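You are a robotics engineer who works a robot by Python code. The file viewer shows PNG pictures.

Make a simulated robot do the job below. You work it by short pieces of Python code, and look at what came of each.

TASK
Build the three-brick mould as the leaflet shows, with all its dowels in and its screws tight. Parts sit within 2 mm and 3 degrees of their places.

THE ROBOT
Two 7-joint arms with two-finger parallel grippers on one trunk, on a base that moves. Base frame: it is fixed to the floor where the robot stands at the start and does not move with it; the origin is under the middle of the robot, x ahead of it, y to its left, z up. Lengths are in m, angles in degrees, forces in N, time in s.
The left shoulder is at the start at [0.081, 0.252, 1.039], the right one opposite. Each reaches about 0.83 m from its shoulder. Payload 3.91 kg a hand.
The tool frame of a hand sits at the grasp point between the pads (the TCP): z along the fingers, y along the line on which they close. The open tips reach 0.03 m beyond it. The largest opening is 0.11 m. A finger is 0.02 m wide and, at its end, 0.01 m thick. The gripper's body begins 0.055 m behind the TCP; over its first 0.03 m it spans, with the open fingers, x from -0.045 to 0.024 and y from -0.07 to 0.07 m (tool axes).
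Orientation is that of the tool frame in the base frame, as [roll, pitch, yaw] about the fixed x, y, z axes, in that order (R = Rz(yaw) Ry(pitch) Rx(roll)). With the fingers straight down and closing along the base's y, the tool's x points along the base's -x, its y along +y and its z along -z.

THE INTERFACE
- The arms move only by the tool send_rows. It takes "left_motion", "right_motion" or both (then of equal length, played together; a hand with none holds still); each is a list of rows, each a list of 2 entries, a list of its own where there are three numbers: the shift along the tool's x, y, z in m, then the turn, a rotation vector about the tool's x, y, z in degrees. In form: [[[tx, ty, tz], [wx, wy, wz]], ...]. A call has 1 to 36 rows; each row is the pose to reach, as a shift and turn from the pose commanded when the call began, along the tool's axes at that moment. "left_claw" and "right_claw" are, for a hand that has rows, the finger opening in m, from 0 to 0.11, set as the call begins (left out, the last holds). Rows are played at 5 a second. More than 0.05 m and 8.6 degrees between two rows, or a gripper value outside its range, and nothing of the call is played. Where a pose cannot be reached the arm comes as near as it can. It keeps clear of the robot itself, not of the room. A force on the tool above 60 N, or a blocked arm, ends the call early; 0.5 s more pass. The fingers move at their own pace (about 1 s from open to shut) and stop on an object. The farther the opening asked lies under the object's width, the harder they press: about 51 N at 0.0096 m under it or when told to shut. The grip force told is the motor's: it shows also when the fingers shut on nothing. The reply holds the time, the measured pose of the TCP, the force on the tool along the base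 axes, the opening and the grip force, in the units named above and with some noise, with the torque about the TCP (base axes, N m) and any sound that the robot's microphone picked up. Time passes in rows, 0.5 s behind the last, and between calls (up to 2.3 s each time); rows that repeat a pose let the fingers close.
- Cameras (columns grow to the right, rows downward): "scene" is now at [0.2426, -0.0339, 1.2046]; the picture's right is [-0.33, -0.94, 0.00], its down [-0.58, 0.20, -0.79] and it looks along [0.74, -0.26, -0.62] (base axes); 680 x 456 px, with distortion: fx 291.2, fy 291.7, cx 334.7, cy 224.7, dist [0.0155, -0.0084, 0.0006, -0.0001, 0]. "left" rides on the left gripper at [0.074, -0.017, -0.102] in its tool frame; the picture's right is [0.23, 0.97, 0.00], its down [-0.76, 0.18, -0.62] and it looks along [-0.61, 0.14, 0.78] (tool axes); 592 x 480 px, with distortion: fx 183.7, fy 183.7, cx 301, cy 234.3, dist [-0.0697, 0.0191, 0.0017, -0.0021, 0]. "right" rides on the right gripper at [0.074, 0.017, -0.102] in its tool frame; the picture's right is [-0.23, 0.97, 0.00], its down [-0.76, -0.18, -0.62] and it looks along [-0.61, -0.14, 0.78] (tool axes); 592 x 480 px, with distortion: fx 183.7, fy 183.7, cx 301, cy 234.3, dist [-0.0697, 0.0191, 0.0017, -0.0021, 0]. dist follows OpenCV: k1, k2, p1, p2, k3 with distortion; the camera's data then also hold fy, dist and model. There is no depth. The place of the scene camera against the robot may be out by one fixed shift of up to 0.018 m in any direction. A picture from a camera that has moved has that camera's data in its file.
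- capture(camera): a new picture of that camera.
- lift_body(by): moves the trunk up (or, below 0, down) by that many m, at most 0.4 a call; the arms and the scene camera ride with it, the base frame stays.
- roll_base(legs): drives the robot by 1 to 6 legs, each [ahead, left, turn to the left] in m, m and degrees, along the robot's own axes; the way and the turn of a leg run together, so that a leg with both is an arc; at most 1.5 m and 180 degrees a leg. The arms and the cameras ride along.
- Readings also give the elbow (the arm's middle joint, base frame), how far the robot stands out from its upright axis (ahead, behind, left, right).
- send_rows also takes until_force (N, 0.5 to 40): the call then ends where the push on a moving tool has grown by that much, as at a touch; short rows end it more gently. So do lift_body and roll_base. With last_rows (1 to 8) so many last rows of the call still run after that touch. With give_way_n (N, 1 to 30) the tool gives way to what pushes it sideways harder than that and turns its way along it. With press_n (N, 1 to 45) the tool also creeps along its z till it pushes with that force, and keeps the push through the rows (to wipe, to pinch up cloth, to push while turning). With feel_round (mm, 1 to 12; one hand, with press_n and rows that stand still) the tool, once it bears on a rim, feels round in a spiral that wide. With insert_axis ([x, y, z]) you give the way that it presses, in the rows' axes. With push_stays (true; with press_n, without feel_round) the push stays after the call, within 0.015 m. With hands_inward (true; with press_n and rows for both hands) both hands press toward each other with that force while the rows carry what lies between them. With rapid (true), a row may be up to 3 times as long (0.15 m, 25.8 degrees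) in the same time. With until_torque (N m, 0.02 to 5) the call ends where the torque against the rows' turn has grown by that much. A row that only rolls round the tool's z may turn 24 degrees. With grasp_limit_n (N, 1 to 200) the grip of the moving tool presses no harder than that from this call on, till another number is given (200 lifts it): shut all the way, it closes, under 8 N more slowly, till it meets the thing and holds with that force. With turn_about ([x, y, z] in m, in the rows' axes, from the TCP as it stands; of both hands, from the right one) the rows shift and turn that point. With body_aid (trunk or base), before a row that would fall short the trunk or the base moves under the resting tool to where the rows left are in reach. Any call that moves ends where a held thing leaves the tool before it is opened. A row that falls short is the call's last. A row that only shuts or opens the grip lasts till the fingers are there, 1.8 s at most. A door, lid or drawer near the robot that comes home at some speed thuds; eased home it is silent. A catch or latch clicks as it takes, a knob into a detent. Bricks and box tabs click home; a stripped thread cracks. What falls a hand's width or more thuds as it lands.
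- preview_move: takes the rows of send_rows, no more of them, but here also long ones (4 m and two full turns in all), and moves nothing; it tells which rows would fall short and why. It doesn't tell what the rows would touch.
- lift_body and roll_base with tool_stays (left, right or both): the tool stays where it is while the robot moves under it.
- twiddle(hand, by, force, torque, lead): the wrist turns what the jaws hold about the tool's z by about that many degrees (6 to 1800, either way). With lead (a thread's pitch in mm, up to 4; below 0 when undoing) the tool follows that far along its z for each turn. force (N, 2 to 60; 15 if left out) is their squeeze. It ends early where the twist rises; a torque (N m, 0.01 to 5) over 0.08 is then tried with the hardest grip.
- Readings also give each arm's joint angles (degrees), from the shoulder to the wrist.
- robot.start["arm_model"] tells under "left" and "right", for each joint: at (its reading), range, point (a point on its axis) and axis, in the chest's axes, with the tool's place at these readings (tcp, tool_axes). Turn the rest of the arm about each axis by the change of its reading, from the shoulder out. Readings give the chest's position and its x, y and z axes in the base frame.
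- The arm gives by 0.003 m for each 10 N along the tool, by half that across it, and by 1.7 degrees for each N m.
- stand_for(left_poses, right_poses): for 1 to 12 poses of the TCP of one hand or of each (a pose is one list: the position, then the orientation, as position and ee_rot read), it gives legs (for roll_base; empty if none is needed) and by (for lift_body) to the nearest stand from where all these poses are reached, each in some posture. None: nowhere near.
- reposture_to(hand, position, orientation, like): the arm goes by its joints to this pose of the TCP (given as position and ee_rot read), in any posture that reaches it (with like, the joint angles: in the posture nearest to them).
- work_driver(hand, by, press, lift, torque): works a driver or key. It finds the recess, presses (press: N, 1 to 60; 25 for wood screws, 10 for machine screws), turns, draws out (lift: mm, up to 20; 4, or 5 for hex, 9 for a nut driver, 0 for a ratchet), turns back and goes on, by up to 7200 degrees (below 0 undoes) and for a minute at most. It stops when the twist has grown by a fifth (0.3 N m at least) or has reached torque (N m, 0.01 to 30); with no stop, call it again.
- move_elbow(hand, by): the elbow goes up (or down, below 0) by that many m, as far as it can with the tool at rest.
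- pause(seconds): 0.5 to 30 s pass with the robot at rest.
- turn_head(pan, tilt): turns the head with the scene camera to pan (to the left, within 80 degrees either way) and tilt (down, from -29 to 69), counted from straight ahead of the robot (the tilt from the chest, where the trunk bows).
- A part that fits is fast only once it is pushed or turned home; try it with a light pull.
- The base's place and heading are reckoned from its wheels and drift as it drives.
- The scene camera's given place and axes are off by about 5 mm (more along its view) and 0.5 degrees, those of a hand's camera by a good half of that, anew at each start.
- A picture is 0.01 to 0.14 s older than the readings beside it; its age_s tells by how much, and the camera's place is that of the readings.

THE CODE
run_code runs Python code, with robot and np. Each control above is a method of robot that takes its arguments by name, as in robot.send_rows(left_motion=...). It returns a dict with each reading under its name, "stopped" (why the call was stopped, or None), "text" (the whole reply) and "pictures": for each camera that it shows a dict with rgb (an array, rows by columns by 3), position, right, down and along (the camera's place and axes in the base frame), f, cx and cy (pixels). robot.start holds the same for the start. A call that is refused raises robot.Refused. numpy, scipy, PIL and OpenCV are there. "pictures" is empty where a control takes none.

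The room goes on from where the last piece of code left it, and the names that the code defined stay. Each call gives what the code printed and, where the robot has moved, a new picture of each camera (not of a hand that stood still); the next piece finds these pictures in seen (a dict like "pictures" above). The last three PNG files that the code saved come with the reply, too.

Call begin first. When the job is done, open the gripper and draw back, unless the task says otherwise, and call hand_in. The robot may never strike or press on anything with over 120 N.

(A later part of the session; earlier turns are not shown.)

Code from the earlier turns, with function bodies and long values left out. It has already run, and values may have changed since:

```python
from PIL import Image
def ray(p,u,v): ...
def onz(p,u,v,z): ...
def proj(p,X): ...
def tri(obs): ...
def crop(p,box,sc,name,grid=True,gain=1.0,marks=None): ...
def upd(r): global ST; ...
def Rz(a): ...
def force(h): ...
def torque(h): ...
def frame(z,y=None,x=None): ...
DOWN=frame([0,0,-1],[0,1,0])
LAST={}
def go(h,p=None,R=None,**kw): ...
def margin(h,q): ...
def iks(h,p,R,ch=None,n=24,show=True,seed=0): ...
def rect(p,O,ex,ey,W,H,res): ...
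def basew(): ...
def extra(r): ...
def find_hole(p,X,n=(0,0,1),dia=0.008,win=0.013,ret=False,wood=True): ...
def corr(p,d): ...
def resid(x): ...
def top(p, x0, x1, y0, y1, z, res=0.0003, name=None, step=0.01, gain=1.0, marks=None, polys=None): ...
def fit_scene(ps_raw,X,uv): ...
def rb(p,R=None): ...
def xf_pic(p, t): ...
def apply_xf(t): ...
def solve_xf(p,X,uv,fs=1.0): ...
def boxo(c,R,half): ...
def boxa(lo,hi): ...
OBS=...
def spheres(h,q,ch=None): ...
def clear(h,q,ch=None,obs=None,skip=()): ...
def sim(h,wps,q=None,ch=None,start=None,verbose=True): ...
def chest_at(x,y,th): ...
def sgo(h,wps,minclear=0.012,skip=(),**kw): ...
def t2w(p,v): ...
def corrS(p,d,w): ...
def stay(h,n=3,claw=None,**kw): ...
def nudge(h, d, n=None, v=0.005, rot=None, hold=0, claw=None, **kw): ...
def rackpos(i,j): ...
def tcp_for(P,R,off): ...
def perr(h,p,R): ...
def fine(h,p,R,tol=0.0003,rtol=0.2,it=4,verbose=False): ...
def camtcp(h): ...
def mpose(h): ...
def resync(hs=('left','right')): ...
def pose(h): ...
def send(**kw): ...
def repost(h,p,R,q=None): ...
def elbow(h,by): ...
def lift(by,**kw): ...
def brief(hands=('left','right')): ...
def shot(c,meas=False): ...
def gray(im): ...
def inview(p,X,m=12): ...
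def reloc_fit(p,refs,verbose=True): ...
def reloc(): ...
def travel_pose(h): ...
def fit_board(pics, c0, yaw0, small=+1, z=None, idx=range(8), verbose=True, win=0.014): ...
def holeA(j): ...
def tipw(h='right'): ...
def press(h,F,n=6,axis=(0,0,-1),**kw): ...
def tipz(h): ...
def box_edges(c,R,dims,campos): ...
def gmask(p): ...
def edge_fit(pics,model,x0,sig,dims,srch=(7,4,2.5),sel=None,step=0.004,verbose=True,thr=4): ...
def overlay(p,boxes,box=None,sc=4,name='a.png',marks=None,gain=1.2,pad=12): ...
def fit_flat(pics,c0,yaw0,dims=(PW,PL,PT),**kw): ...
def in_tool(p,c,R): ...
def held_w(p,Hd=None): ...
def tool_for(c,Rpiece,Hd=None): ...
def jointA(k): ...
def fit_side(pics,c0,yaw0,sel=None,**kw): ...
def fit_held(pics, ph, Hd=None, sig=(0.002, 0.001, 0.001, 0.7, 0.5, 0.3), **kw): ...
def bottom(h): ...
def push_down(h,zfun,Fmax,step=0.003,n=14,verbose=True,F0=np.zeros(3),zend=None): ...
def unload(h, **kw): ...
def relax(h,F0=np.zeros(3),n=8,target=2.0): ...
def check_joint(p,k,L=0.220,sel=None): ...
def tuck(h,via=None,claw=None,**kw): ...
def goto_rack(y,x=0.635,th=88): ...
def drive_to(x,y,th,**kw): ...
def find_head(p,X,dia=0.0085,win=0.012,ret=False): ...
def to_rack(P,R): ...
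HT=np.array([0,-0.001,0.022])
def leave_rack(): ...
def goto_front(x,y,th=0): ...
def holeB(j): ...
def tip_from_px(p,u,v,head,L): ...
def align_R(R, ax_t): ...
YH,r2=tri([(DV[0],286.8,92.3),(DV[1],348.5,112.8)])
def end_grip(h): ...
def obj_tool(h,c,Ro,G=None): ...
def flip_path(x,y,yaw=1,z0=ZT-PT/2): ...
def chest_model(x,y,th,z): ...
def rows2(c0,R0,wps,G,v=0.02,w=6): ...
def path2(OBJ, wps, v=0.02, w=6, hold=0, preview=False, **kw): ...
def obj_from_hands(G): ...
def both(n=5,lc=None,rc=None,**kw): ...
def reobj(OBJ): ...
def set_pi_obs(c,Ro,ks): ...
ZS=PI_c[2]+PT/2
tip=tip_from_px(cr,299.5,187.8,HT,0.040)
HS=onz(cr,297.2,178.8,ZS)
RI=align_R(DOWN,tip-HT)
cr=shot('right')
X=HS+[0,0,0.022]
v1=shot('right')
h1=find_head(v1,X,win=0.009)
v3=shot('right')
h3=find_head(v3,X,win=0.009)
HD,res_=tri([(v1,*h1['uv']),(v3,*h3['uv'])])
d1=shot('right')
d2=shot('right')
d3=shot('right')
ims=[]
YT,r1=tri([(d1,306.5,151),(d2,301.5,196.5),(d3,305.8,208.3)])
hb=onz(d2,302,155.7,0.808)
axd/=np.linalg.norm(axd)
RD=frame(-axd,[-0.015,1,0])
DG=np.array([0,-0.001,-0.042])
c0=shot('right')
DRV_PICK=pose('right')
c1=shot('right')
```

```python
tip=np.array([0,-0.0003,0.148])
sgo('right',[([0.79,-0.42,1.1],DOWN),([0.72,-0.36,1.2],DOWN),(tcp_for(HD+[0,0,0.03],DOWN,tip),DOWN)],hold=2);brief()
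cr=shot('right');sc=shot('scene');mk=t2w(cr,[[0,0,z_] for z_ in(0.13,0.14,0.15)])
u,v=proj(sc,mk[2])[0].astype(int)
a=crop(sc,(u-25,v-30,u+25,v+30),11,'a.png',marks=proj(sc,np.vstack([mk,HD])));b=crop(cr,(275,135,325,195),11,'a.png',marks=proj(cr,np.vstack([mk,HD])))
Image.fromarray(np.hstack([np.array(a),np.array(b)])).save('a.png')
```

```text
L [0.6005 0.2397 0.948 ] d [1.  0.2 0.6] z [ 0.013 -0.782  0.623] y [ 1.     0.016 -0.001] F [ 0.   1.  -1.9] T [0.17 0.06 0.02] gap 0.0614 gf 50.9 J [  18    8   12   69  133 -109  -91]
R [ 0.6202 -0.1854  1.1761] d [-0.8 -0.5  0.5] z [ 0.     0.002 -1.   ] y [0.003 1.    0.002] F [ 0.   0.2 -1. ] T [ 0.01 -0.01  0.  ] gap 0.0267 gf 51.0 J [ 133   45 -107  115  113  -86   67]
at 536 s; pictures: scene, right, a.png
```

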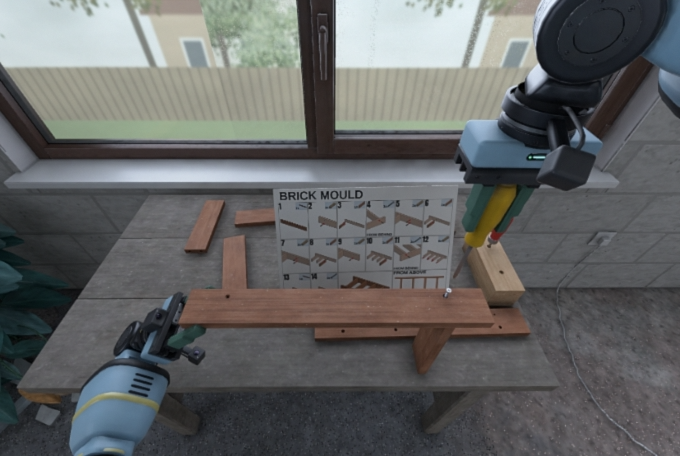

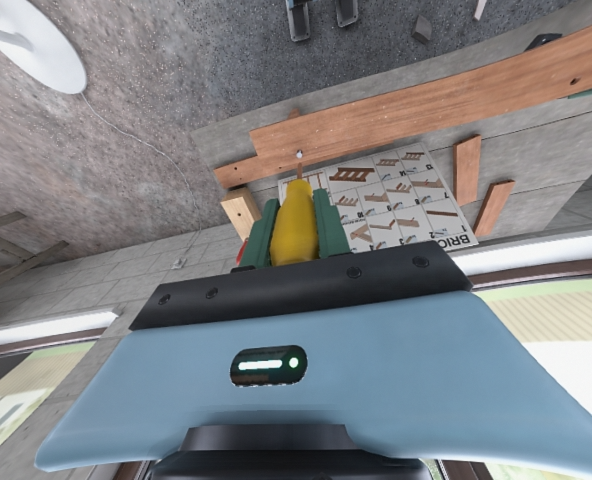

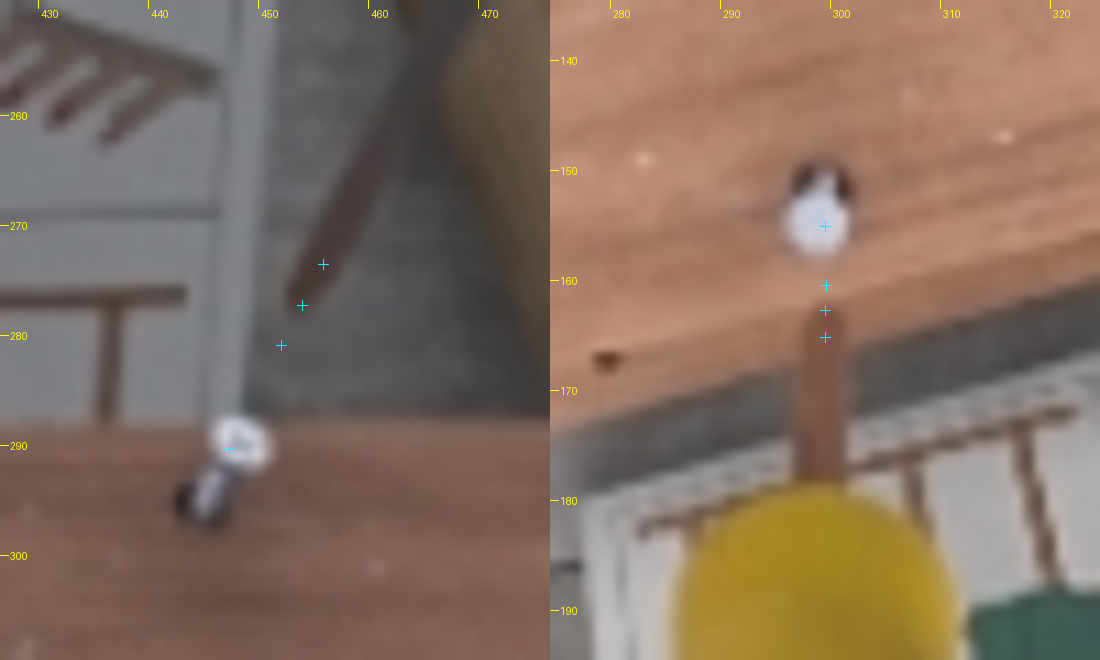

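```python
tip=np.array([0,-0.0003,0.1425]);HD=onz(cr,298.8,154.7,HD[2]);print(HD)
go('right',tcp_for(HD+[0,0,0.006],DOWN,tip),DOWN,v=0.008,hold=2)
def drive_screw(by,press=25,lift_=4,**kw):
    r=upd(robot.work_driver(hand='right',by=by,press=press,lift=lift_,**kw));LAST['r']=r;extra(r);resync(['right']);print('t',r['clock'],'tip',np.round((tipw()-HS)*1000,1));brief();return r
r=drive_screw(720)
print([k for k in r if not k.startswith(('left_','right_'))])
```

```text
[ 0.6206 -0.1859  0.9974]
  >> turned: 717.0
t 594.7 tip [-1.   2.7 20.6]
L [0.5999 0.2395 0.9479] d [ 0.4 -0.   0.5] z [ 0.014 -0.78   0.625] y [ 1.     0.016 -0.002] F [-0.7 -1.8 -1.6] T [ 0.18  0.03 -0.05] gap 0.0614 gf 51.0 J [  18    8   12   69  133 -109  -91]
R [ 0.6219 -0.185   1.1393] d [0. 0. 0.] z [-0.016  0.013 -1.   ] y [ 0.621  0.784 -0.   ] F [ 0.2  0.5 -0.2] T [ 0.11 -0.04 -0.01] gap 0.0267 gf 51.2 J [ 102   46  -77  117   99 -102  111]
['stopped', 'text', 'clock', 'trunk travel left (down, up)', 'robot x, y, heading', 'stands out', 'chest position', 'chest axes', 'head pan, tilt', 'turned', 'pictures']
at 595 s; pictures: scene, right
```

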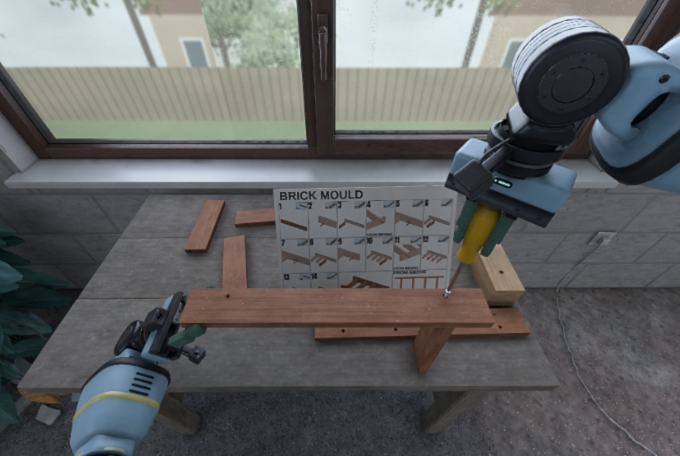

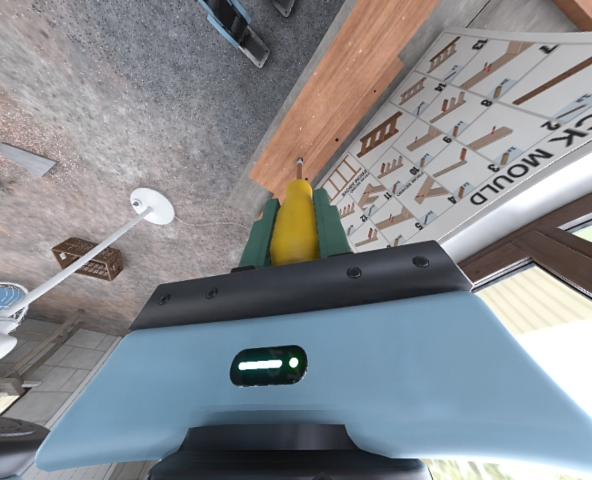

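```python
def look_screw(name='a.png'):
    cr=shot('right');sc=shot('scene');u,v=proj(sc,HS)[0].astype(int)
    mk=np.array([HS+[0,0,z_] for z_ in(0,0.01,0.02)])
    a=crop(sc,(u-20,v-28,u+20,v+12),11,name,marks=proj(sc,mk),gain=1.3);b=crop(cr,(280,140,320,180),11,name,marks=proj(cr,mk[:1]))
    Image.fromarray(np.hstack([np.array(a),np.array(b)])).save(name)
look_screw()
```

```text
at 595 s; pictures: a.png
```

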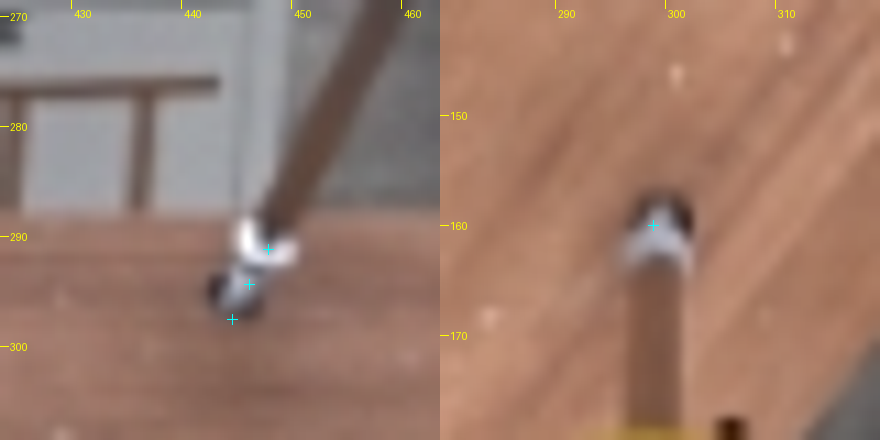

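```python
def set_upright(dz=0.002,xy=None):
    p,R=mpose('right');t=p+R@tip;R2=align_R(R,np.array([0,0,1.0]))
    if xy is not None:t[:2]=xy
    go('right',tcp_for(t+[0,0,dz],R2,tip),R2,hold=1)
set_upright(0.002)
r=drive_screw(3600);look_screw()
```

```text
>> turned: 753.0
t 646.0 tip [-2.5  3.5 21.4]
L [0.5998 0.2397 0.9481] d [0.3 0.1 0.7] z [ 0.014 -0.78   0.625] y [ 1.     0.016 -0.002] F [ 0.2 -1.2 -2.4] T [ 0.03  0.02 -0.08] gap 0.0614 gf 51.2 J [  18    8   12   69  133 -109  -91]
R [ 0.619  -0.1845  1.1401] d [0. 0. 0.] z [-0.006  0.015 -1.   ] y [0.883 0.47  0.002] F [ 0.3  0.1 -1.2] T [ 0.01 -0.04  0.  ] gap 0.0267 gf 50.6 J [ 100   46  -74  117   98 -103  135]
at 646 s; pictures: scene, right, a.png
```

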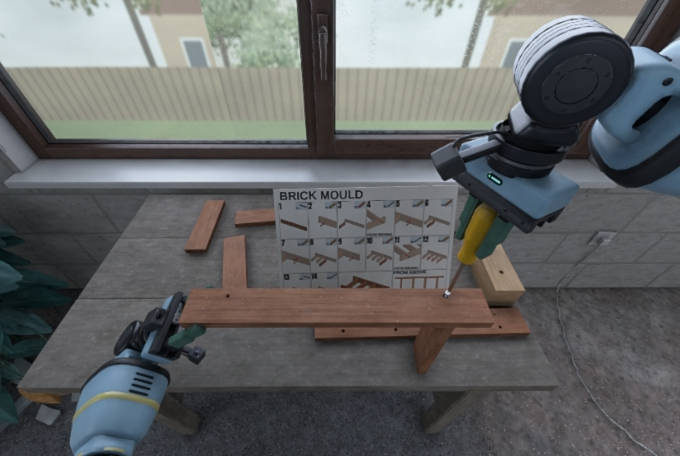

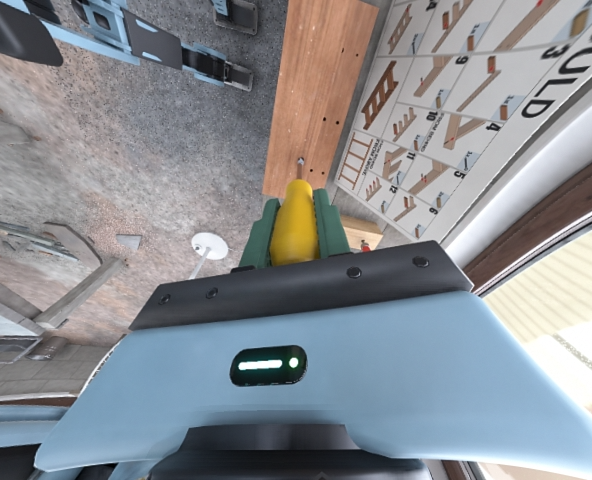

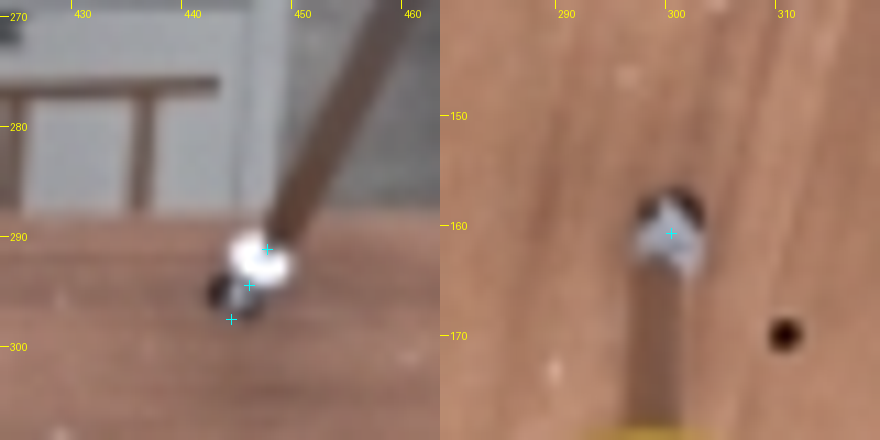

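```python
SCR=dict(h0=0.0212,turned=717+753)
def head_h(): return max(0.0,SCR['h0']-0.00185*SCR['turned']/360)
def aim_driver():
    global HS
    p,R=mpose('right');t=p+R@tip;hh=head_h();X=np.r_[HS[:2],ZS+hh]
    go('right',tcp_for([t[0],t[1],max(t[2]+0.004,X[2]+0.012)],R,tip),R)
    go('right',tcp_for(X+[0,0,0.022],DOWN,tip),DOWN,hold=1)
    c=shot('right');f=find_head(c,X,win=0.009)
    if f is None or np.linalg.norm(f['P']-X)>0.005: raise RuntimeError('head not found %s'%f)
    print('head',np.round((f['P']-HS)*1000,1));HS=np.r_[f['P'][:2],ZS]
    go('right',tcp_for(f['P']+[0,0,0.006],DOWN,tip),DOWN,v=0.008,hold=1);return c
def drive_loop(n=2,**kw):
    for i in range(n):
        c=aim_driver();r=drive_screw(3600,**kw);SCR['turned']+=r.get('turned',0) or 0;print('est head',round(head_h()*1000,1))
        ls=[l for l in r['text'].split('\n') if not any(l.startswith(k) for k in('clock','left_','right_','trunk travel','robot x','stands out','chest ','head pan','turned','right joints'))]
        if r['stopped'] or ls:break
    look_screw()
drive_loop(2)
```

```text
head [-1.4  0.5 13.6]
  >> turned: 737.0
t 705.0 tip [-0.7  2.6 18.3]
L [0.6005 0.2394 0.949 ] d [ 1.  -0.1  1.6] z [ 0.012 -0.783  0.623] y [ 1.     0.014 -0.001] F [-0.1  0.8 -1.4] T [ 0.01 -0.01 -0.03] gap 0.0614 gf 50.9 J [  18    8   12   69  133 -109  -91]
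R [ 0.6197 -0.1847  1.137 ] d [0. 0. 0.] z [-0.009  0.013 -1.   ] y [0.775 0.632 0.002] F [-0.4 -0.1 -1.1] T [0.03 0.02 0.  ] gap 0.0267 gf 50.9 J [ 103   47  -78  117   99 -101  123]
est head 9.9
head [ 1.5 -0.   9.9]
  >> turned: 110.0
t 765.2 tip [-2.1  1.4 17.3]
L [0.5992 0.2394 0.9481] d [-0.2 -0.2  0.7] z [ 0.012 -0.781  0.624] y [ 1.     0.014 -0.001] F [ 0.1 -0.2 -1.4] T [ 0.04  0.07 -0.02] gap 0.0614 gf 50.8 J [  18    8   12   70  133 -108  -91]
R [ 0.6207 -0.1871  1.136 ] d [0. 0. 0.] z [-0.015  0.022 -1.   ] y [ 0.895  0.445 -0.003] F [-0.7 -0.1 -0.1] T [ 0.02 -0.03 -0.03] gap 0.0267 gf 50.8 J [ 100   46  -74  117   98 -103  136]
est head 9.3
at 765 s; pictures: scene, right, a.png
```

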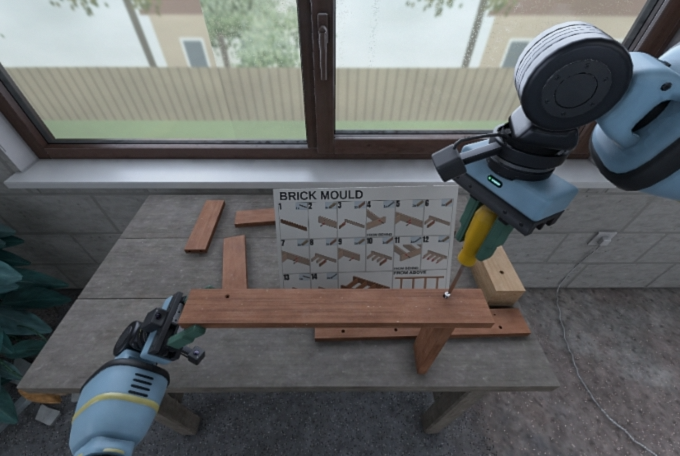

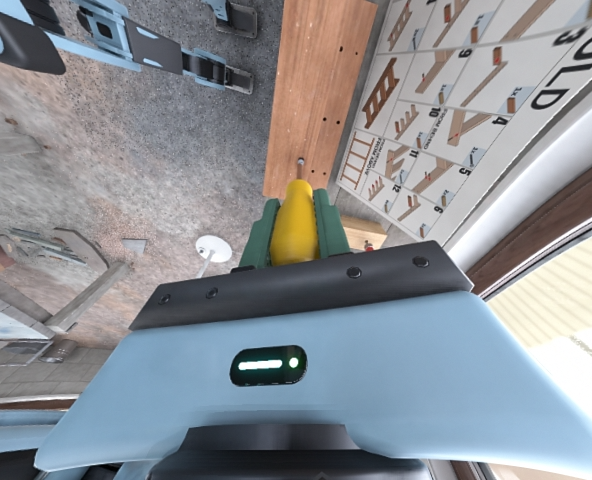

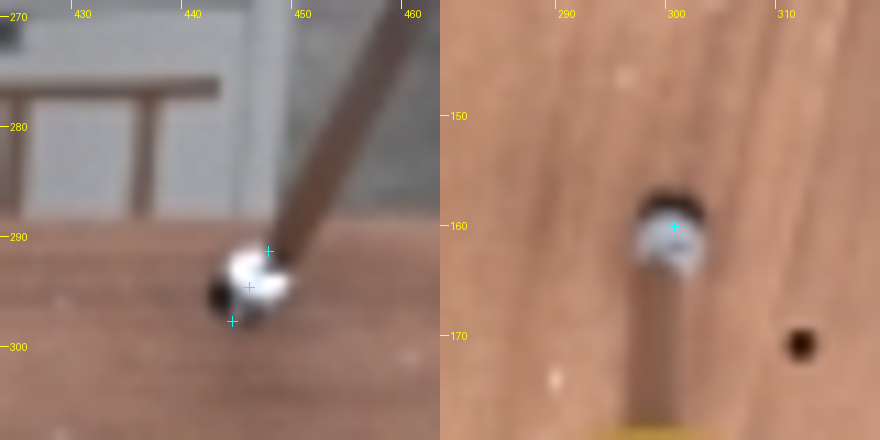

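```python
print(LAST['r']['text'][-400:])
c=aim_driver();cr=shot('right');sc=shot('scene');u,v=proj(sc,HS)[0].astype(int);X=np.r_[HS[:2],ZS+head_h()];mk=np.array([X,t2w(cr,tip)])
a=crop(c,(280,140,320,180),11,'a.png',marks=proj(c,[X,t2w(c,tip)]));b=crop(cr,(280,140,320,180),11,'a.png',marks=proj(cr,mk));d=crop(sc,(u-20,v-28,u+20,v+12),11,'a.png',marks=proj(sc,mk),gain=1.3)
Image.fromarray(np.hstack([np.array(a),np.array(b),np.array(d)])).save('a.png')
```

```text
angles: [99.9, 46.4, -74.3, 117.2, 97.6, -102.7, 135.6]
right_elbow: [0.2987, -0.6276, 1.2501]
trunk travel left (down, up): [-0.499, 0.015]
robot x, y, heading: [0.2163, -0.0849, -21.1]
stands out: [0.449, 0.28, 0.435, 0.544]
chest position: [0.2164, -0.0863, 1.2503]
chest axes: [[0.9163, -0.3532, -0.1886], [0.3597, 0.9331, 0.0], [0.176, -0.0678, 0.9821]]
head pan, tilt: [0.1, 45.0]
turned: 110.0
head [-0.3 -2.5  9.3]
at 769 s; pictures: scene, right, a.png
```

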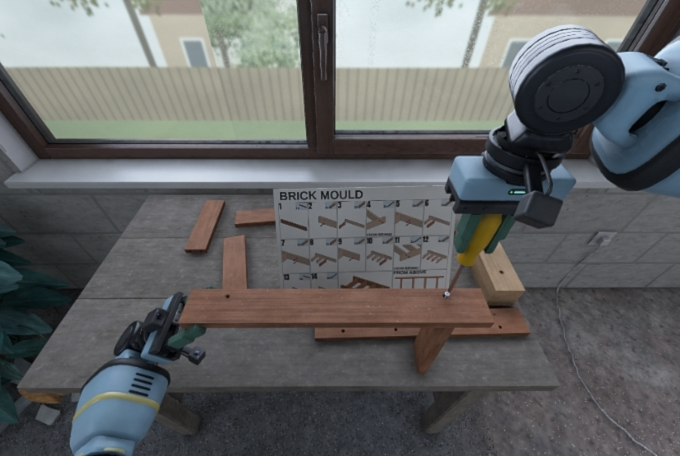

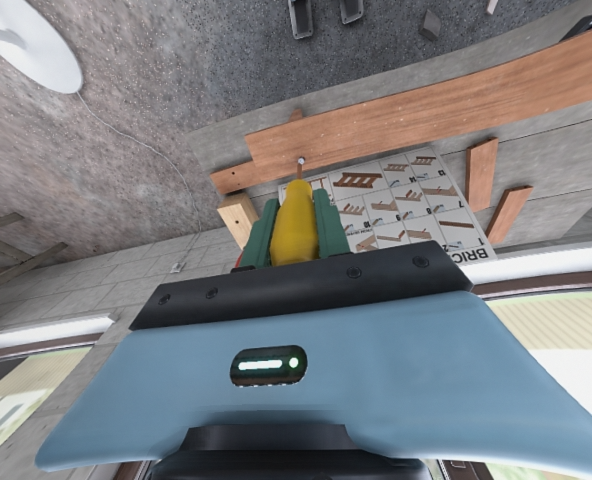

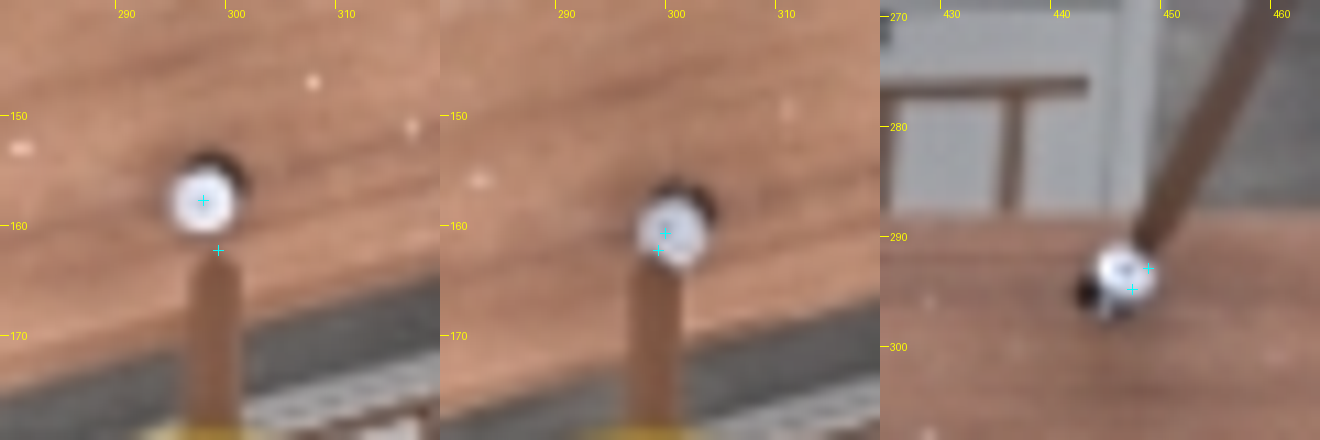

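```python
def aim_driver():
    global HS
    p,R=mpose('right');t=p+R@tip;hh=head_h();X=np.r_[HS[:2],ZS+hh]
    if abs(R[1,1]-1)>0.01 or t[2]<X[2]+0.008: go('right',tcp_for([t[0],t[1],max(t[2]+0.004,X[2]+0.012)],R,tip),R)
    go('right',tcp_for(X+[0,0,0.013],DOWN,tip),DOWN,hold=1);log=[]
    for i in range(4):
        c=shot('right');f=find_head(c,X,win=0.009)
        if f is None or np.linalg.norm(f['P']-X)>0.006: raise RuntimeError('head not found %s'%f)
        e=(f['P']-t2w(c,tip))*[1,1,0];log.append(np.round(e[:2]*1000,1).tolist());X=f['P']
        if np.linalg.norm(e)<0.0006:break
        nudge('right',e*0.75,n=1,hold=1)
    print('aim',log);HS=np.r_[X[:2],ZS]
    nudge('right',[0,0,-0.007],n=2,hold=1);return c
drive_loop(2)
```

```text
aim [[0.1, 1.3], [-0.2, 0.2]]
  >> turned: 160.0
t 821.2 tip [-1.2  4.6 17.5]
L [0.5987 0.2398 0.9482] d [-0.7  0.2  0.8] z [ 0.011 -0.781  0.624] y [1.    0.015 0.   ] F [ 0.7  0.3 -1.4] T [ 0.1   0.07 -0.04] gap 0.0614 gf 51.3 J [  18    7   12   70  133 -108  -90]
R [ 0.6202 -0.1854  1.1362] d [0. 0. 0.] z [-0.007  0.018 -1.   ] y [0.883 0.47  0.002] F [ 0.   0.2 -0.7] T [-0.01  0.01  0.04] gap 0.0267 gf 50.7 J [ 101   46  -75  118   98 -102  135]
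est head 8.5
aim [[0.5, 1.1], [0.7, 0.0], [-0.2, -0.0]]
  >> turned: 0.0 | stopped: the bit has found no recess
t 888.8 tip [ 7.6 -2.7 15.1]
L [0.5989 0.2402 0.9471] d [-0.6  0.6 -0.3] z [ 0.013 -0.779  0.627] y [ 1.     0.016 -0.002] F [-0.1 -0.8 -1.8] T [-0.03  0.04  0.  ] gap 0.0614 gf 50.7 J [  18    7   12   70  133 -108  -91]
R [ 0.6279 -0.1864  1.1338] d [0. 0. 0.] z [-0.003 -0.024 -1.   ] y [-1.    -0.014  0.003] F [-0.3  0.1 -1.5] T [0.04 0.05 0.  ] gap 0.0267 gf 50.9 J [  99   44  -73  116   95 -106  -18]
est head 8.5
at 889 s; pictures: scene, right, a.png
```

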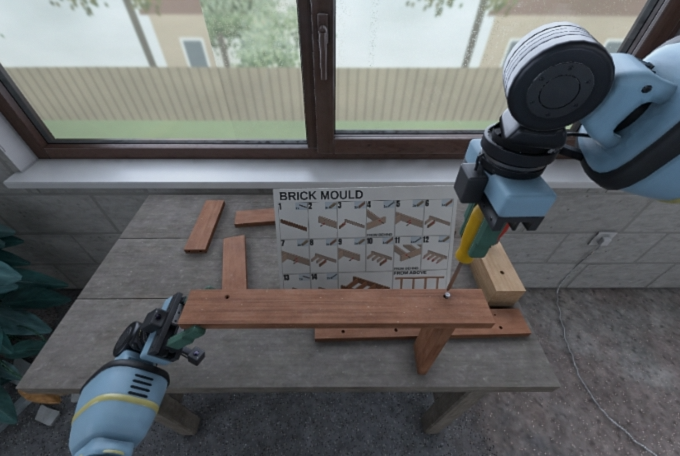

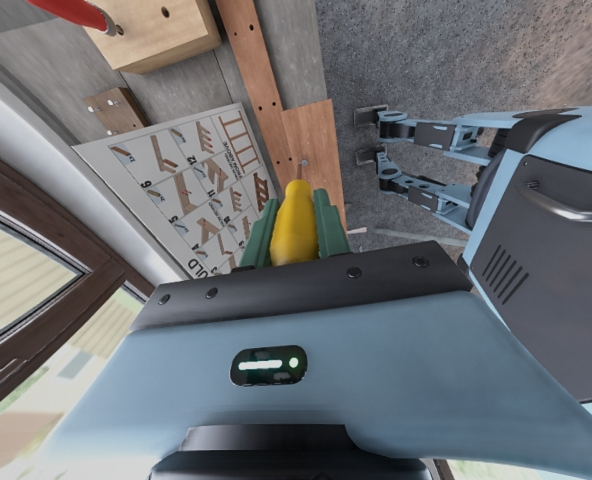

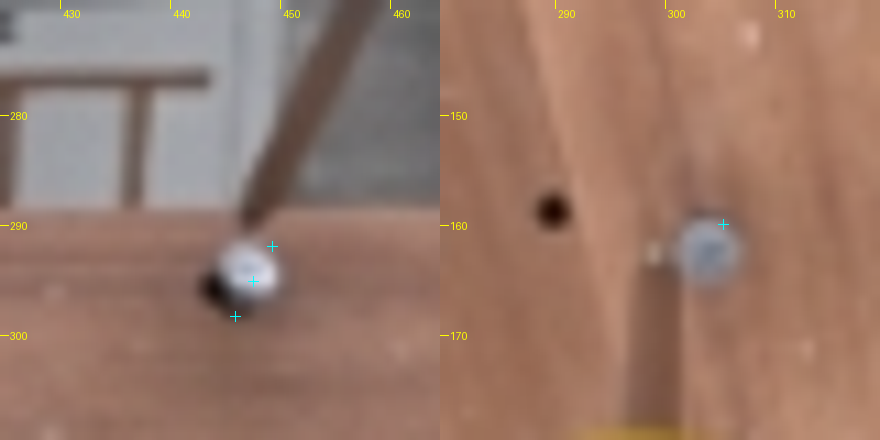

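```python
p,R=mpose('right');go('right',p+[0,0,0.015],R)
X=np.r_[HS[:2],ZS+0.009];ob=[];VV=[]
for yw,off in((90,[0,0.06,0.03]),(90,[0,-0.03,0.02]),(0,[-0.03,0,0.02]),(0,[0.06,0,0.03])):
    R_=Rz(yw)@DOWN;go('right',tcp_for(X+off,R_,tip),R_,hold=1);c=shot('right');f=find_head(c,X,win=0.009);ob.append((c,*f['uv']));VV.append(c);print(f['P'],f['d'])
HD,res_=tri(ob);print(HD,res_,HD[2]-ZS)
go('right',tcp_for([HD[0]-0.02,HD[1],ZS+0.03],DOWN,tip),DOWN);go('right',tcp_for([HD[0]-0.02,HD[1],ZS+0.008],DOWN,tip),DOWN)
nudge('right',[0,0,-0.016],n=16,until_force=2.5);print('touch',(tipw()[2]-ZS)*1000);ct=shot('right')
nudge('right',[0,0,0.03],v=0.01)
ims=[]
for c in(VV[0],VV[3]):
    u,v=proj(c,HD)[0].astype(int);ims.append(np.array(crop(c,(u-15,v-15,u+15,v+15),14,'a.png')))
ims.append(np.array(crop(VV[3],(284,150,314,180),14,'a.png',marks=proj(VV[3],t2w(VV[3],tip)))))
Image.fromarray(np.hstack(ims)).save('a.png')
```

```text
[ 0.6222 -0.1866  0.9852] 0.008279566237946356
Traceback (most recent call last):
  File "code99", line 5, in <module>
    R_=Rz(yw)@DOWN;go('right',tcp_for(X+off,R_,tip),R_,hold=1);c=shot('right');f=find_head(c,X,win=0.009);ob.append((c,*f['uv']));VV.append(c);print(f['P'],f['d'])
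                                                                                                                        ~^^^^^^
TypeError: 'NoneType' object is not subscriptable
at 892 s; pictures: scene, right
```

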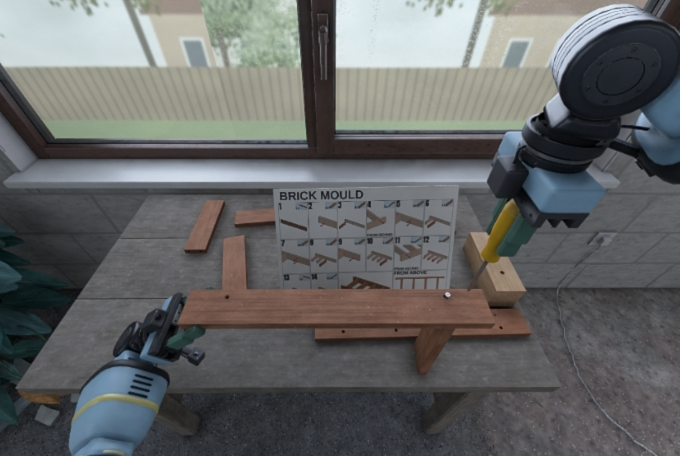

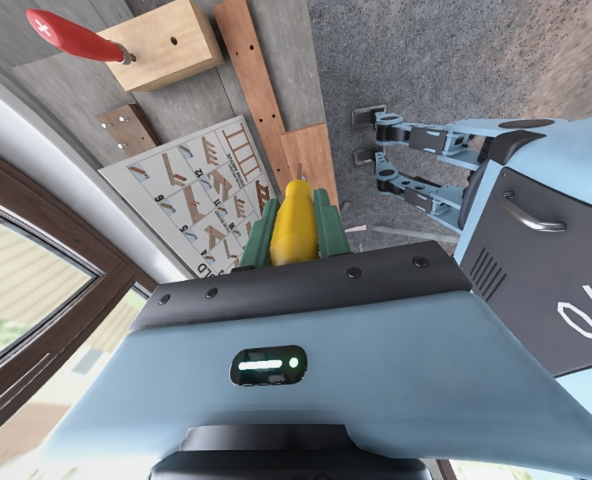

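```python
for yw,off in((90,[0.04,0.0,0.02]),(0,[0,-0.05,0.02]),(0,[0,0.06,0.02]),(0,[0.06,0,0.03])):
    R_=Rz(yw)@DOWN;go('right',tcp_for(X+off,R_,tip),R_,hold=1);c=shot('right');f=find_head(c,X,win=0.009);ob.append((c,*f['uv']));VV.append(c);print(f['P'],f['d'])
HD,res_=tri(ob);print(HD,res_,HD[2]-ZS)
go('right',tcp_for([HD[0]-0.02,HD[1],ZS+0.03],DOWN,tip),DOWN);go('right',tcp_for([HD[0]-0.02,HD[1],ZS+0.008],DOWN,tip),DOWN)
nudge('right',[0,0,-0.016],n=16,until_force=2.5);print('touch',(tipw()[2]-ZS)*1000);ct=shot('right')
nudge('right',[0,0,0.03],v=0.01)
ims=[]
for c in(VV[0],VV[-1]):
    u,v=proj(c,HD)[0].astype(int);ims.append(np.array(crop(c,(u-15,v-15,u+15,v+15),14,'a.png')))
ims.append(np.array(crop(VV[-1],(284,150,314,180),14,'a.png',marks=proj(VV[-1],t2w(VV[-1],tip)))))
Image.fromarray(np.hstack(ims)).save('a.png')
```

```text
[ 0.6229 -0.1867  0.9852] 0.008214724333230157
[ 0.6204 -0.1871  0.9852] 0.009018566522329487
[ 0.6204 -0.1867  0.9852] 0.008987453294343105
[ 0.6195 -0.1868  0.9852] 0.008291859587312054
[ 0.6213 -0.1867  0.9834] [array([ 0.76, -0.4 ]), array([ 0.96, -0.62]), array([0.11, 0.29]), array([0.4 , 0.17]), array([0.49, 1.49])] 0.007124152680467288
  >> stopped in row 5 (right hand): the force on the tool changed by as much as was asked; the commanded pose now lies on the row's line, as far along as the tool got
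touch 4.550105339940269
at 903 s; pictures: scene, right, a.png
```

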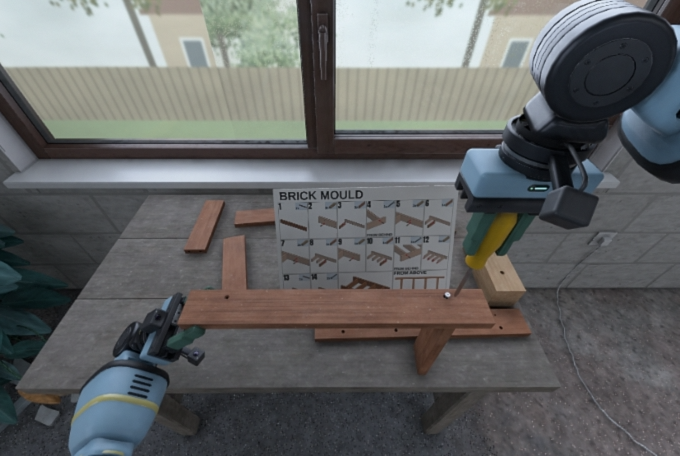

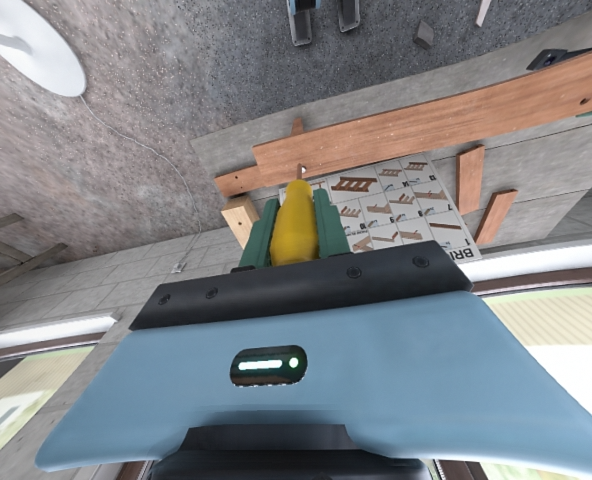

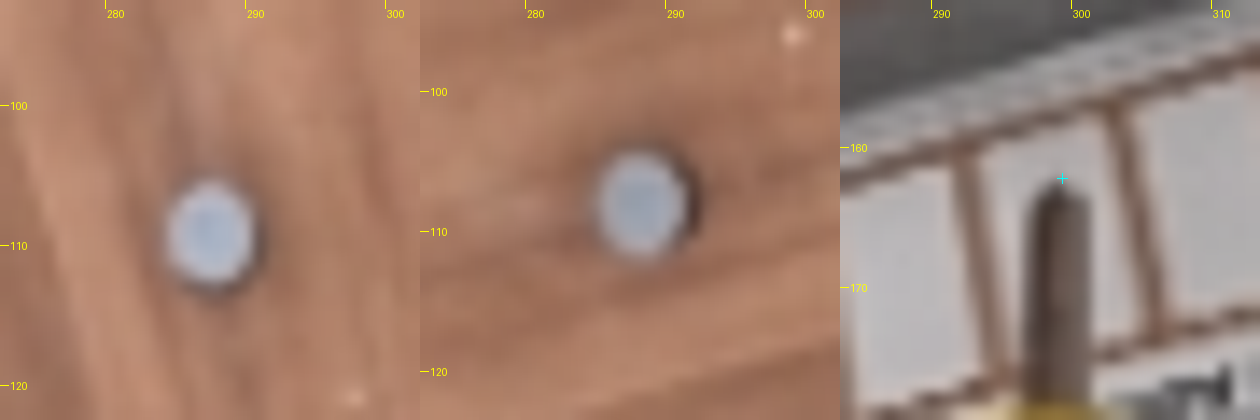

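```python
def tip_at_z(p,u,v,z):
    o=p['tR'].T@(p['position']-p['tp']);d=p['tR'].T@ray(p,u,v);return o+d*(z-o[2])/d[2]
tip=tip_at_z(VV[-1],299.0,162.9,0.147);print(tip)
SCR=dict(h0=0.0073,turned=0);HS=np.r_[HD[:2],ZS]
drive_loop(2)
```

```text
[-0.0021 -0.0013  0.147 ]
aim [[-1.5, 0.8], [-0.6, -0.3], [-0.1, 2.6], [-0.3, 0.5]]
  >> turned: 654.0
t 954.5 tip [-0.8 -0.7  9.9]
L [0.5995 0.2396 0.9479] d [0.  0.  0.5] z [ 0.012 -0.781  0.624] y [ 1.     0.014 -0.001] F [-0.4  0.1 -1.1] T [ 0.04  0.06 -0.05] gap 0.0614 gf 50.9 J [  18    8   12   70  133 -108  -91]
R [ 0.6204 -0.1858  1.1332] d [0. 0. 0.] z [-0.009  0.023 -1.   ] y [0.845 0.535 0.005] F [ 0.2 -0.1 -1.2] T [-0.02 -0.01  0.  ] gap 0.0267 gf 51.6 J [ 102   47  -76  118   98 -101  130]
est head 3.9
aim [[1.2, -2.0], [0.8, -0.4], [0.0, 0.5]]
  >> turned: 652.0
t 1009.8 tip [-3.1  0.5  6.3]
L [0.5995 0.2399 0.9474] d [0.1 0.4 0. ] z [ 0.012 -0.784  0.621] y [ 1.     0.014 -0.001] F [ 0.  -0.3 -1.6] T [ 0.07  0.01 -0.09] gap 0.0614 gf 51.4 J [  18    7   12   70  133 -108  -91]
R [ 0.6202 -0.1856  1.1295] d [0. 0. 0.] z [-0.016  0.023 -1.   ] y [ 0.844  0.536 -0.002] F [-0.4  0.4 -0.7] T [-0.04  0.04  0.03] gap 0.0267 gf 51.1 J [ 101   46  -76  118   97 -102  130]
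est head 0.6
at 1010 s; pictures: scene, right, a.png
```

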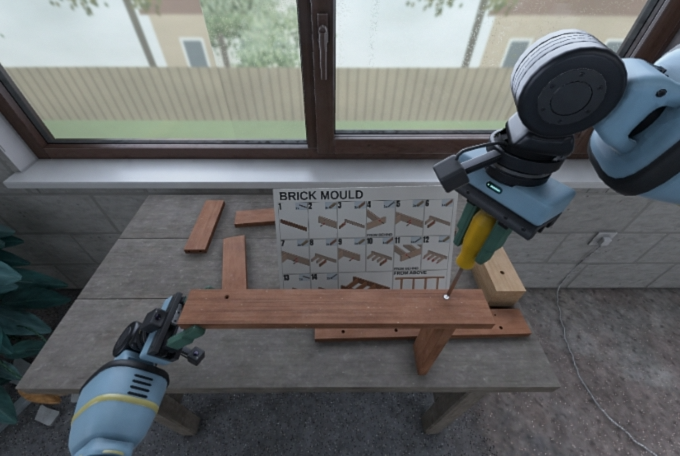

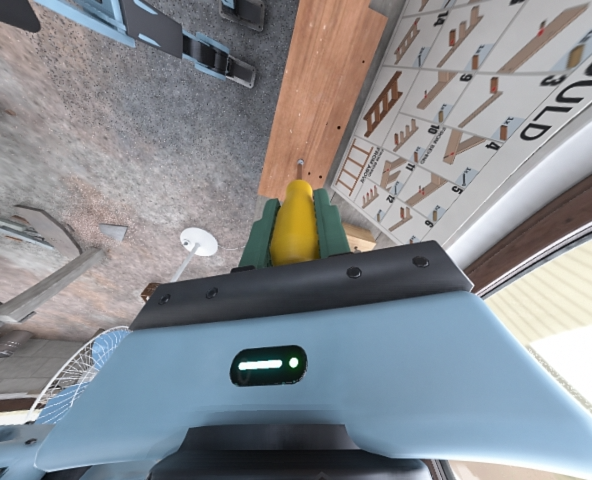

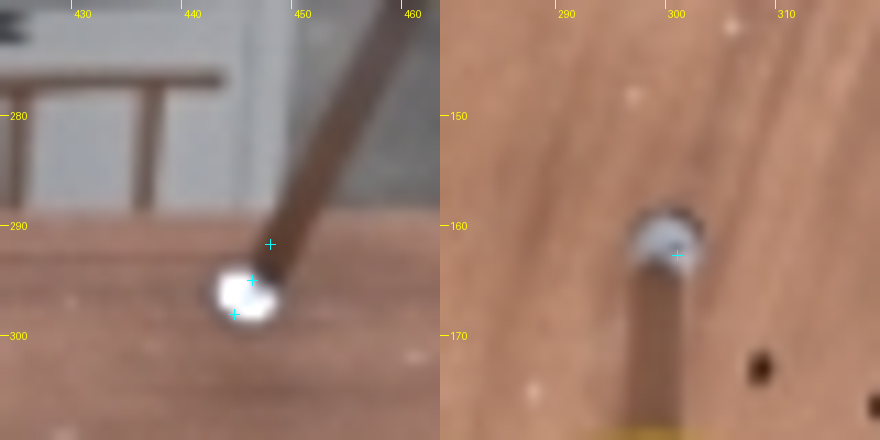

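```python
drive_loop(1)
```

```text
aim [[-0.8, -0.9], [0.1, 0.2]]
  >> turned: 127.0 | stopped: the twist has grown
t 1034.6 tip [-0.1 -0.3 -0.9]
L [0.5993 0.24   0.9484] d [-0.2  0.5  1. ] z [ 0.012 -0.783  0.623] y [ 1.     0.014 -0.001] F [-0.2 -0.1 -1.3] T [0.08 0.1  0.01] gap 0.0614 gf 50.8 J [  18    7   12   70  133 -108  -90]
R [ 0.6205 -0.185   1.1224] d [0. 0. 0.] z [-0.012  0.006 -1.   ] y [0.031 1.    0.005] F [-0.1 -0.9 -1.4] T [-0.07  0.02  0.02] gap 0.0265 gf 50.6 J [  96   46  -72  118   95 -105   75]
est head 0.0
at 1035 s; pictures: scene, right, a.png
```

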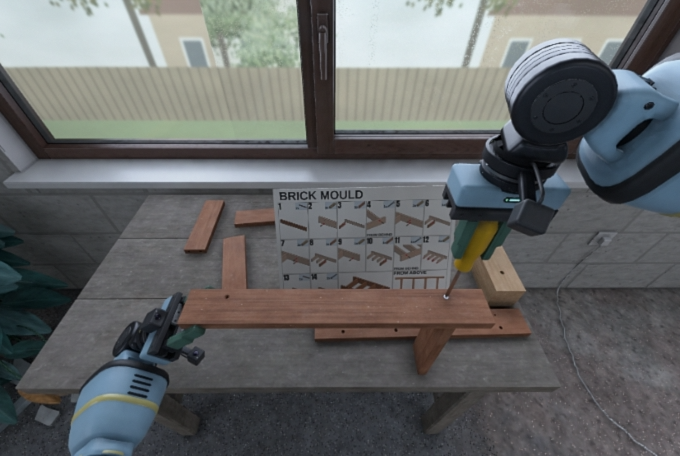

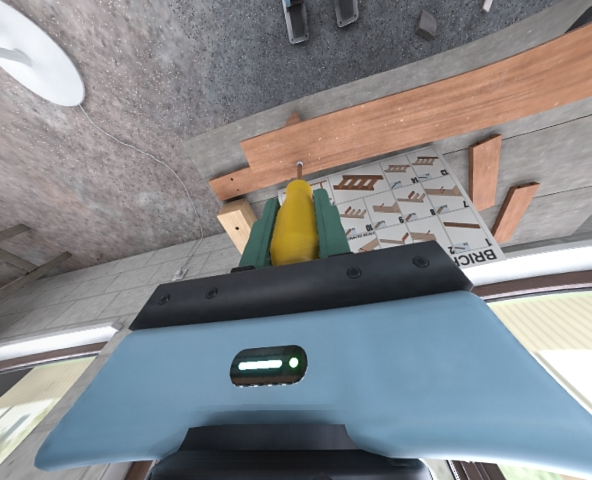

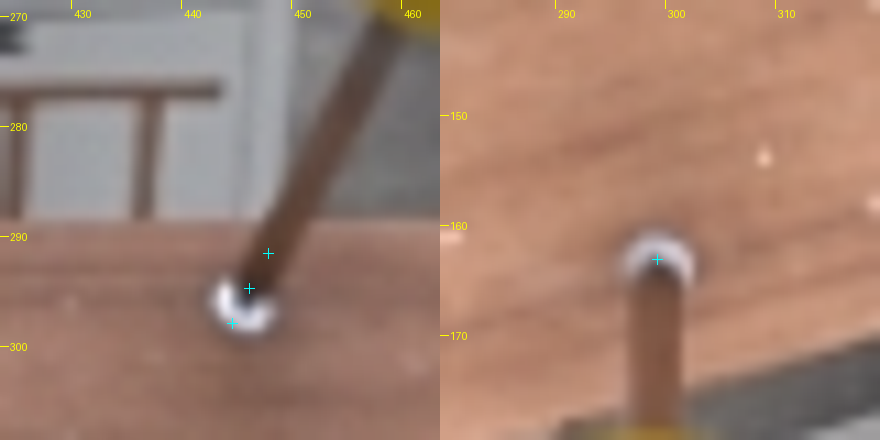

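```python
def yaw_of(h): R=mpose(h)[1];return np.degrees(np.arctan2(-R[0,1],R[1,1]))
def feel_tight(steps=6,da=3,F=30,Tmax=1.6):
    y0=yaw_of('right');log=[]
    for i in range(steps+1):
        a=0 if i==0 else da
        r=send(right_motion=[[[0,0,0],[0,0,a*k/2]] for k in(1,2)]+[[[0,0,0],[0,0,a]]]*(6 if i==0 else 2),press_n=F,turn_about=tip.tolist())
        log.append((round(y0-yaw_of('right'),1),round(float(torque('right')[2]),2),round(float(force('right')[2])),round(float(tipw()[2]-ZS)*1000,1)))
        if r['stopped'] or abs(torque('right')[2])>Tmax:break
    print(log);return log
feel_tight();brief()
```

```text
[(np.float64(-0.0), -0.01, 28, 0.0), (np.float64(2.5), 0.26, 30, 0.0), (np.float64(4.4), 0.83, 29, -0.1), (np.float64(7.1), 0.28, 31, -0.9), (np.float64(10.0), 0.99, 28, -1.2), (np.float64(13.0), 1.06, 30, -1.2), (np.float64(15.9), 0.95, 30, -1.3)]
L [0.6001 0.2402 0.9469] d [ 0.6  0.7 -0.5] z [ 0.017 -0.781  0.624] y [ 1.     0.019 -0.003] F [ 2.  -2.1 -2.8] T [0.05 0.06 0.03] gap 0.0614 gf 50.9 J [  18    7   12   70  133 -108  -91]
R [ 0.621  -0.1847  1.122 ] d [0. 0. 0.] z [-0.001  0.008 -1.   ] y [0.303 0.953 0.007] F [-0.6 -0.9 30. ] T [-0.13  0.11  0.95] gap 0.0269 gf 50.7 J [  96   46  -71  118   94 -104   91]
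at 1043 s; pictures: scene, right
```

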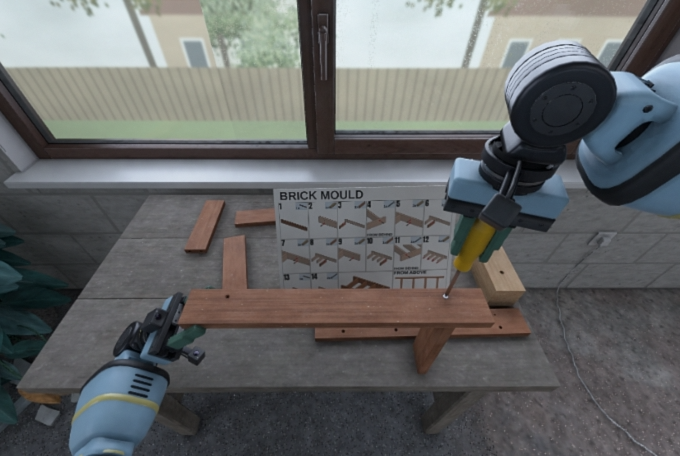

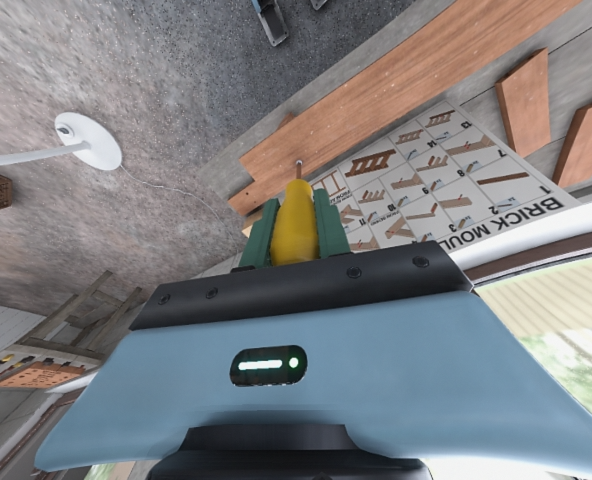

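```python
feel_tight(steps=5,da=5,F=32,Tmax=1.25);brief('right')
```

```text
[(np.float64(0.0), 1.0, 31, -1.3), (np.float64(5.2), 0.9, 25, -1.2), (np.float64(11.3), 1.42, 29, -13.6)]
R [ 0.6229 -0.1816  1.1097] d [0. 0. 0.] z [-0.009 -0.001 -1.   ] y [ 0.484  0.875 -0.005] F [-0.3 -2.  28.6] T [-0.4   0.04  1.42] gap 0.0271 gf 51.3 J [  94   45  -72  118   92 -104  102]
at 1048 s; pictures: scene, right
```

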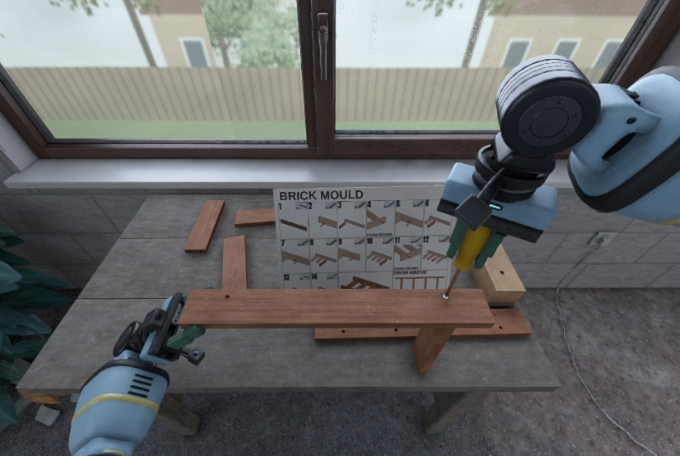

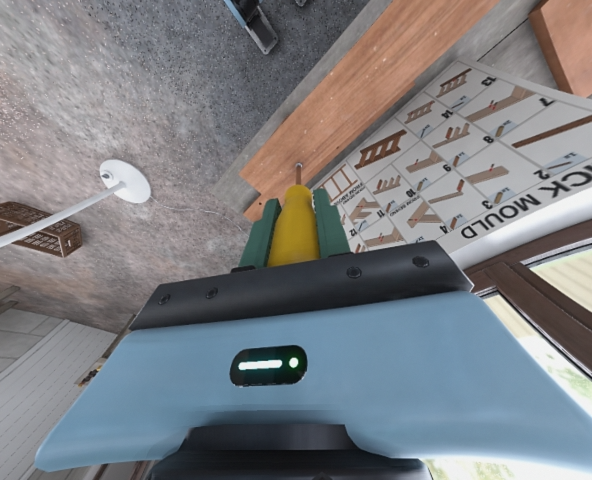

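```python
send(right_motion=[[[0,0,0],[0,0,-2]],[[0,0,-0.004],[0,0,-3.5]],[[0,0,-0.009],[0,0,-3.5]],[[0,0,-0.016],[0,0,-3.5]],[[0,0,-0.025],[0,0,-3.5]],[[0,0,-0.04],[0,0,-3.5]],[[0,0,-0.04],[0,0,-3.5]]]);resync(['right']);brief()
del OBS['scr'];YOBS=OBS.pop('yel')
tip=np.array([-0.002,-0.0013,0.1345])
sgo('right',[(pose('right')[0]+[0,0,0.02],DOWN),([0.72,-0.36,1.17],DOWN),([0.79,-0.42,1.08],DOWN),(tcp_for(YH+[0,0,0.03],DOWN,tip),DOWN)],hold=1)
cr=shot('right');f_=find_hole(cr,YH,dia=0.010,win=0.014);print(f_['P'],f_['d'])
crop(cr,(280,140,320,190),12,'a.png',marks=proj(cr,[f_['P'],t2w(cr,tip)]))
```

```text
(resync right 7.6 mm)
L [0.6    0.2391 0.9492] d [ 0.5 -0.4  1.8] z [ 0.013 -0.781  0.624] y [ 1.     0.016 -0.001] F [-0.5 -0.6 -2.2] T [ 0.03  0.03 -0.06] gap 0.0614 gf 51.1 J [  18    7   12   70  133 -108  -90]
R [ 0.6201 -0.1835  1.143 ] d [0. 0. 0.] z [-0.011  0.005 -1.   ] y [ 0.444  0.896 -0.   ] F [ 0.4 -0.  -0.7] T [ 0.    0.   -0.02] gap 0.0267 gf 51.4 J [ 104   46  -77  117   99 -102   99]
[ 0.7922 -0.4157  0.8081] 0.010637928874365595
at 1054 s; pictures: scene, right, a.png
```

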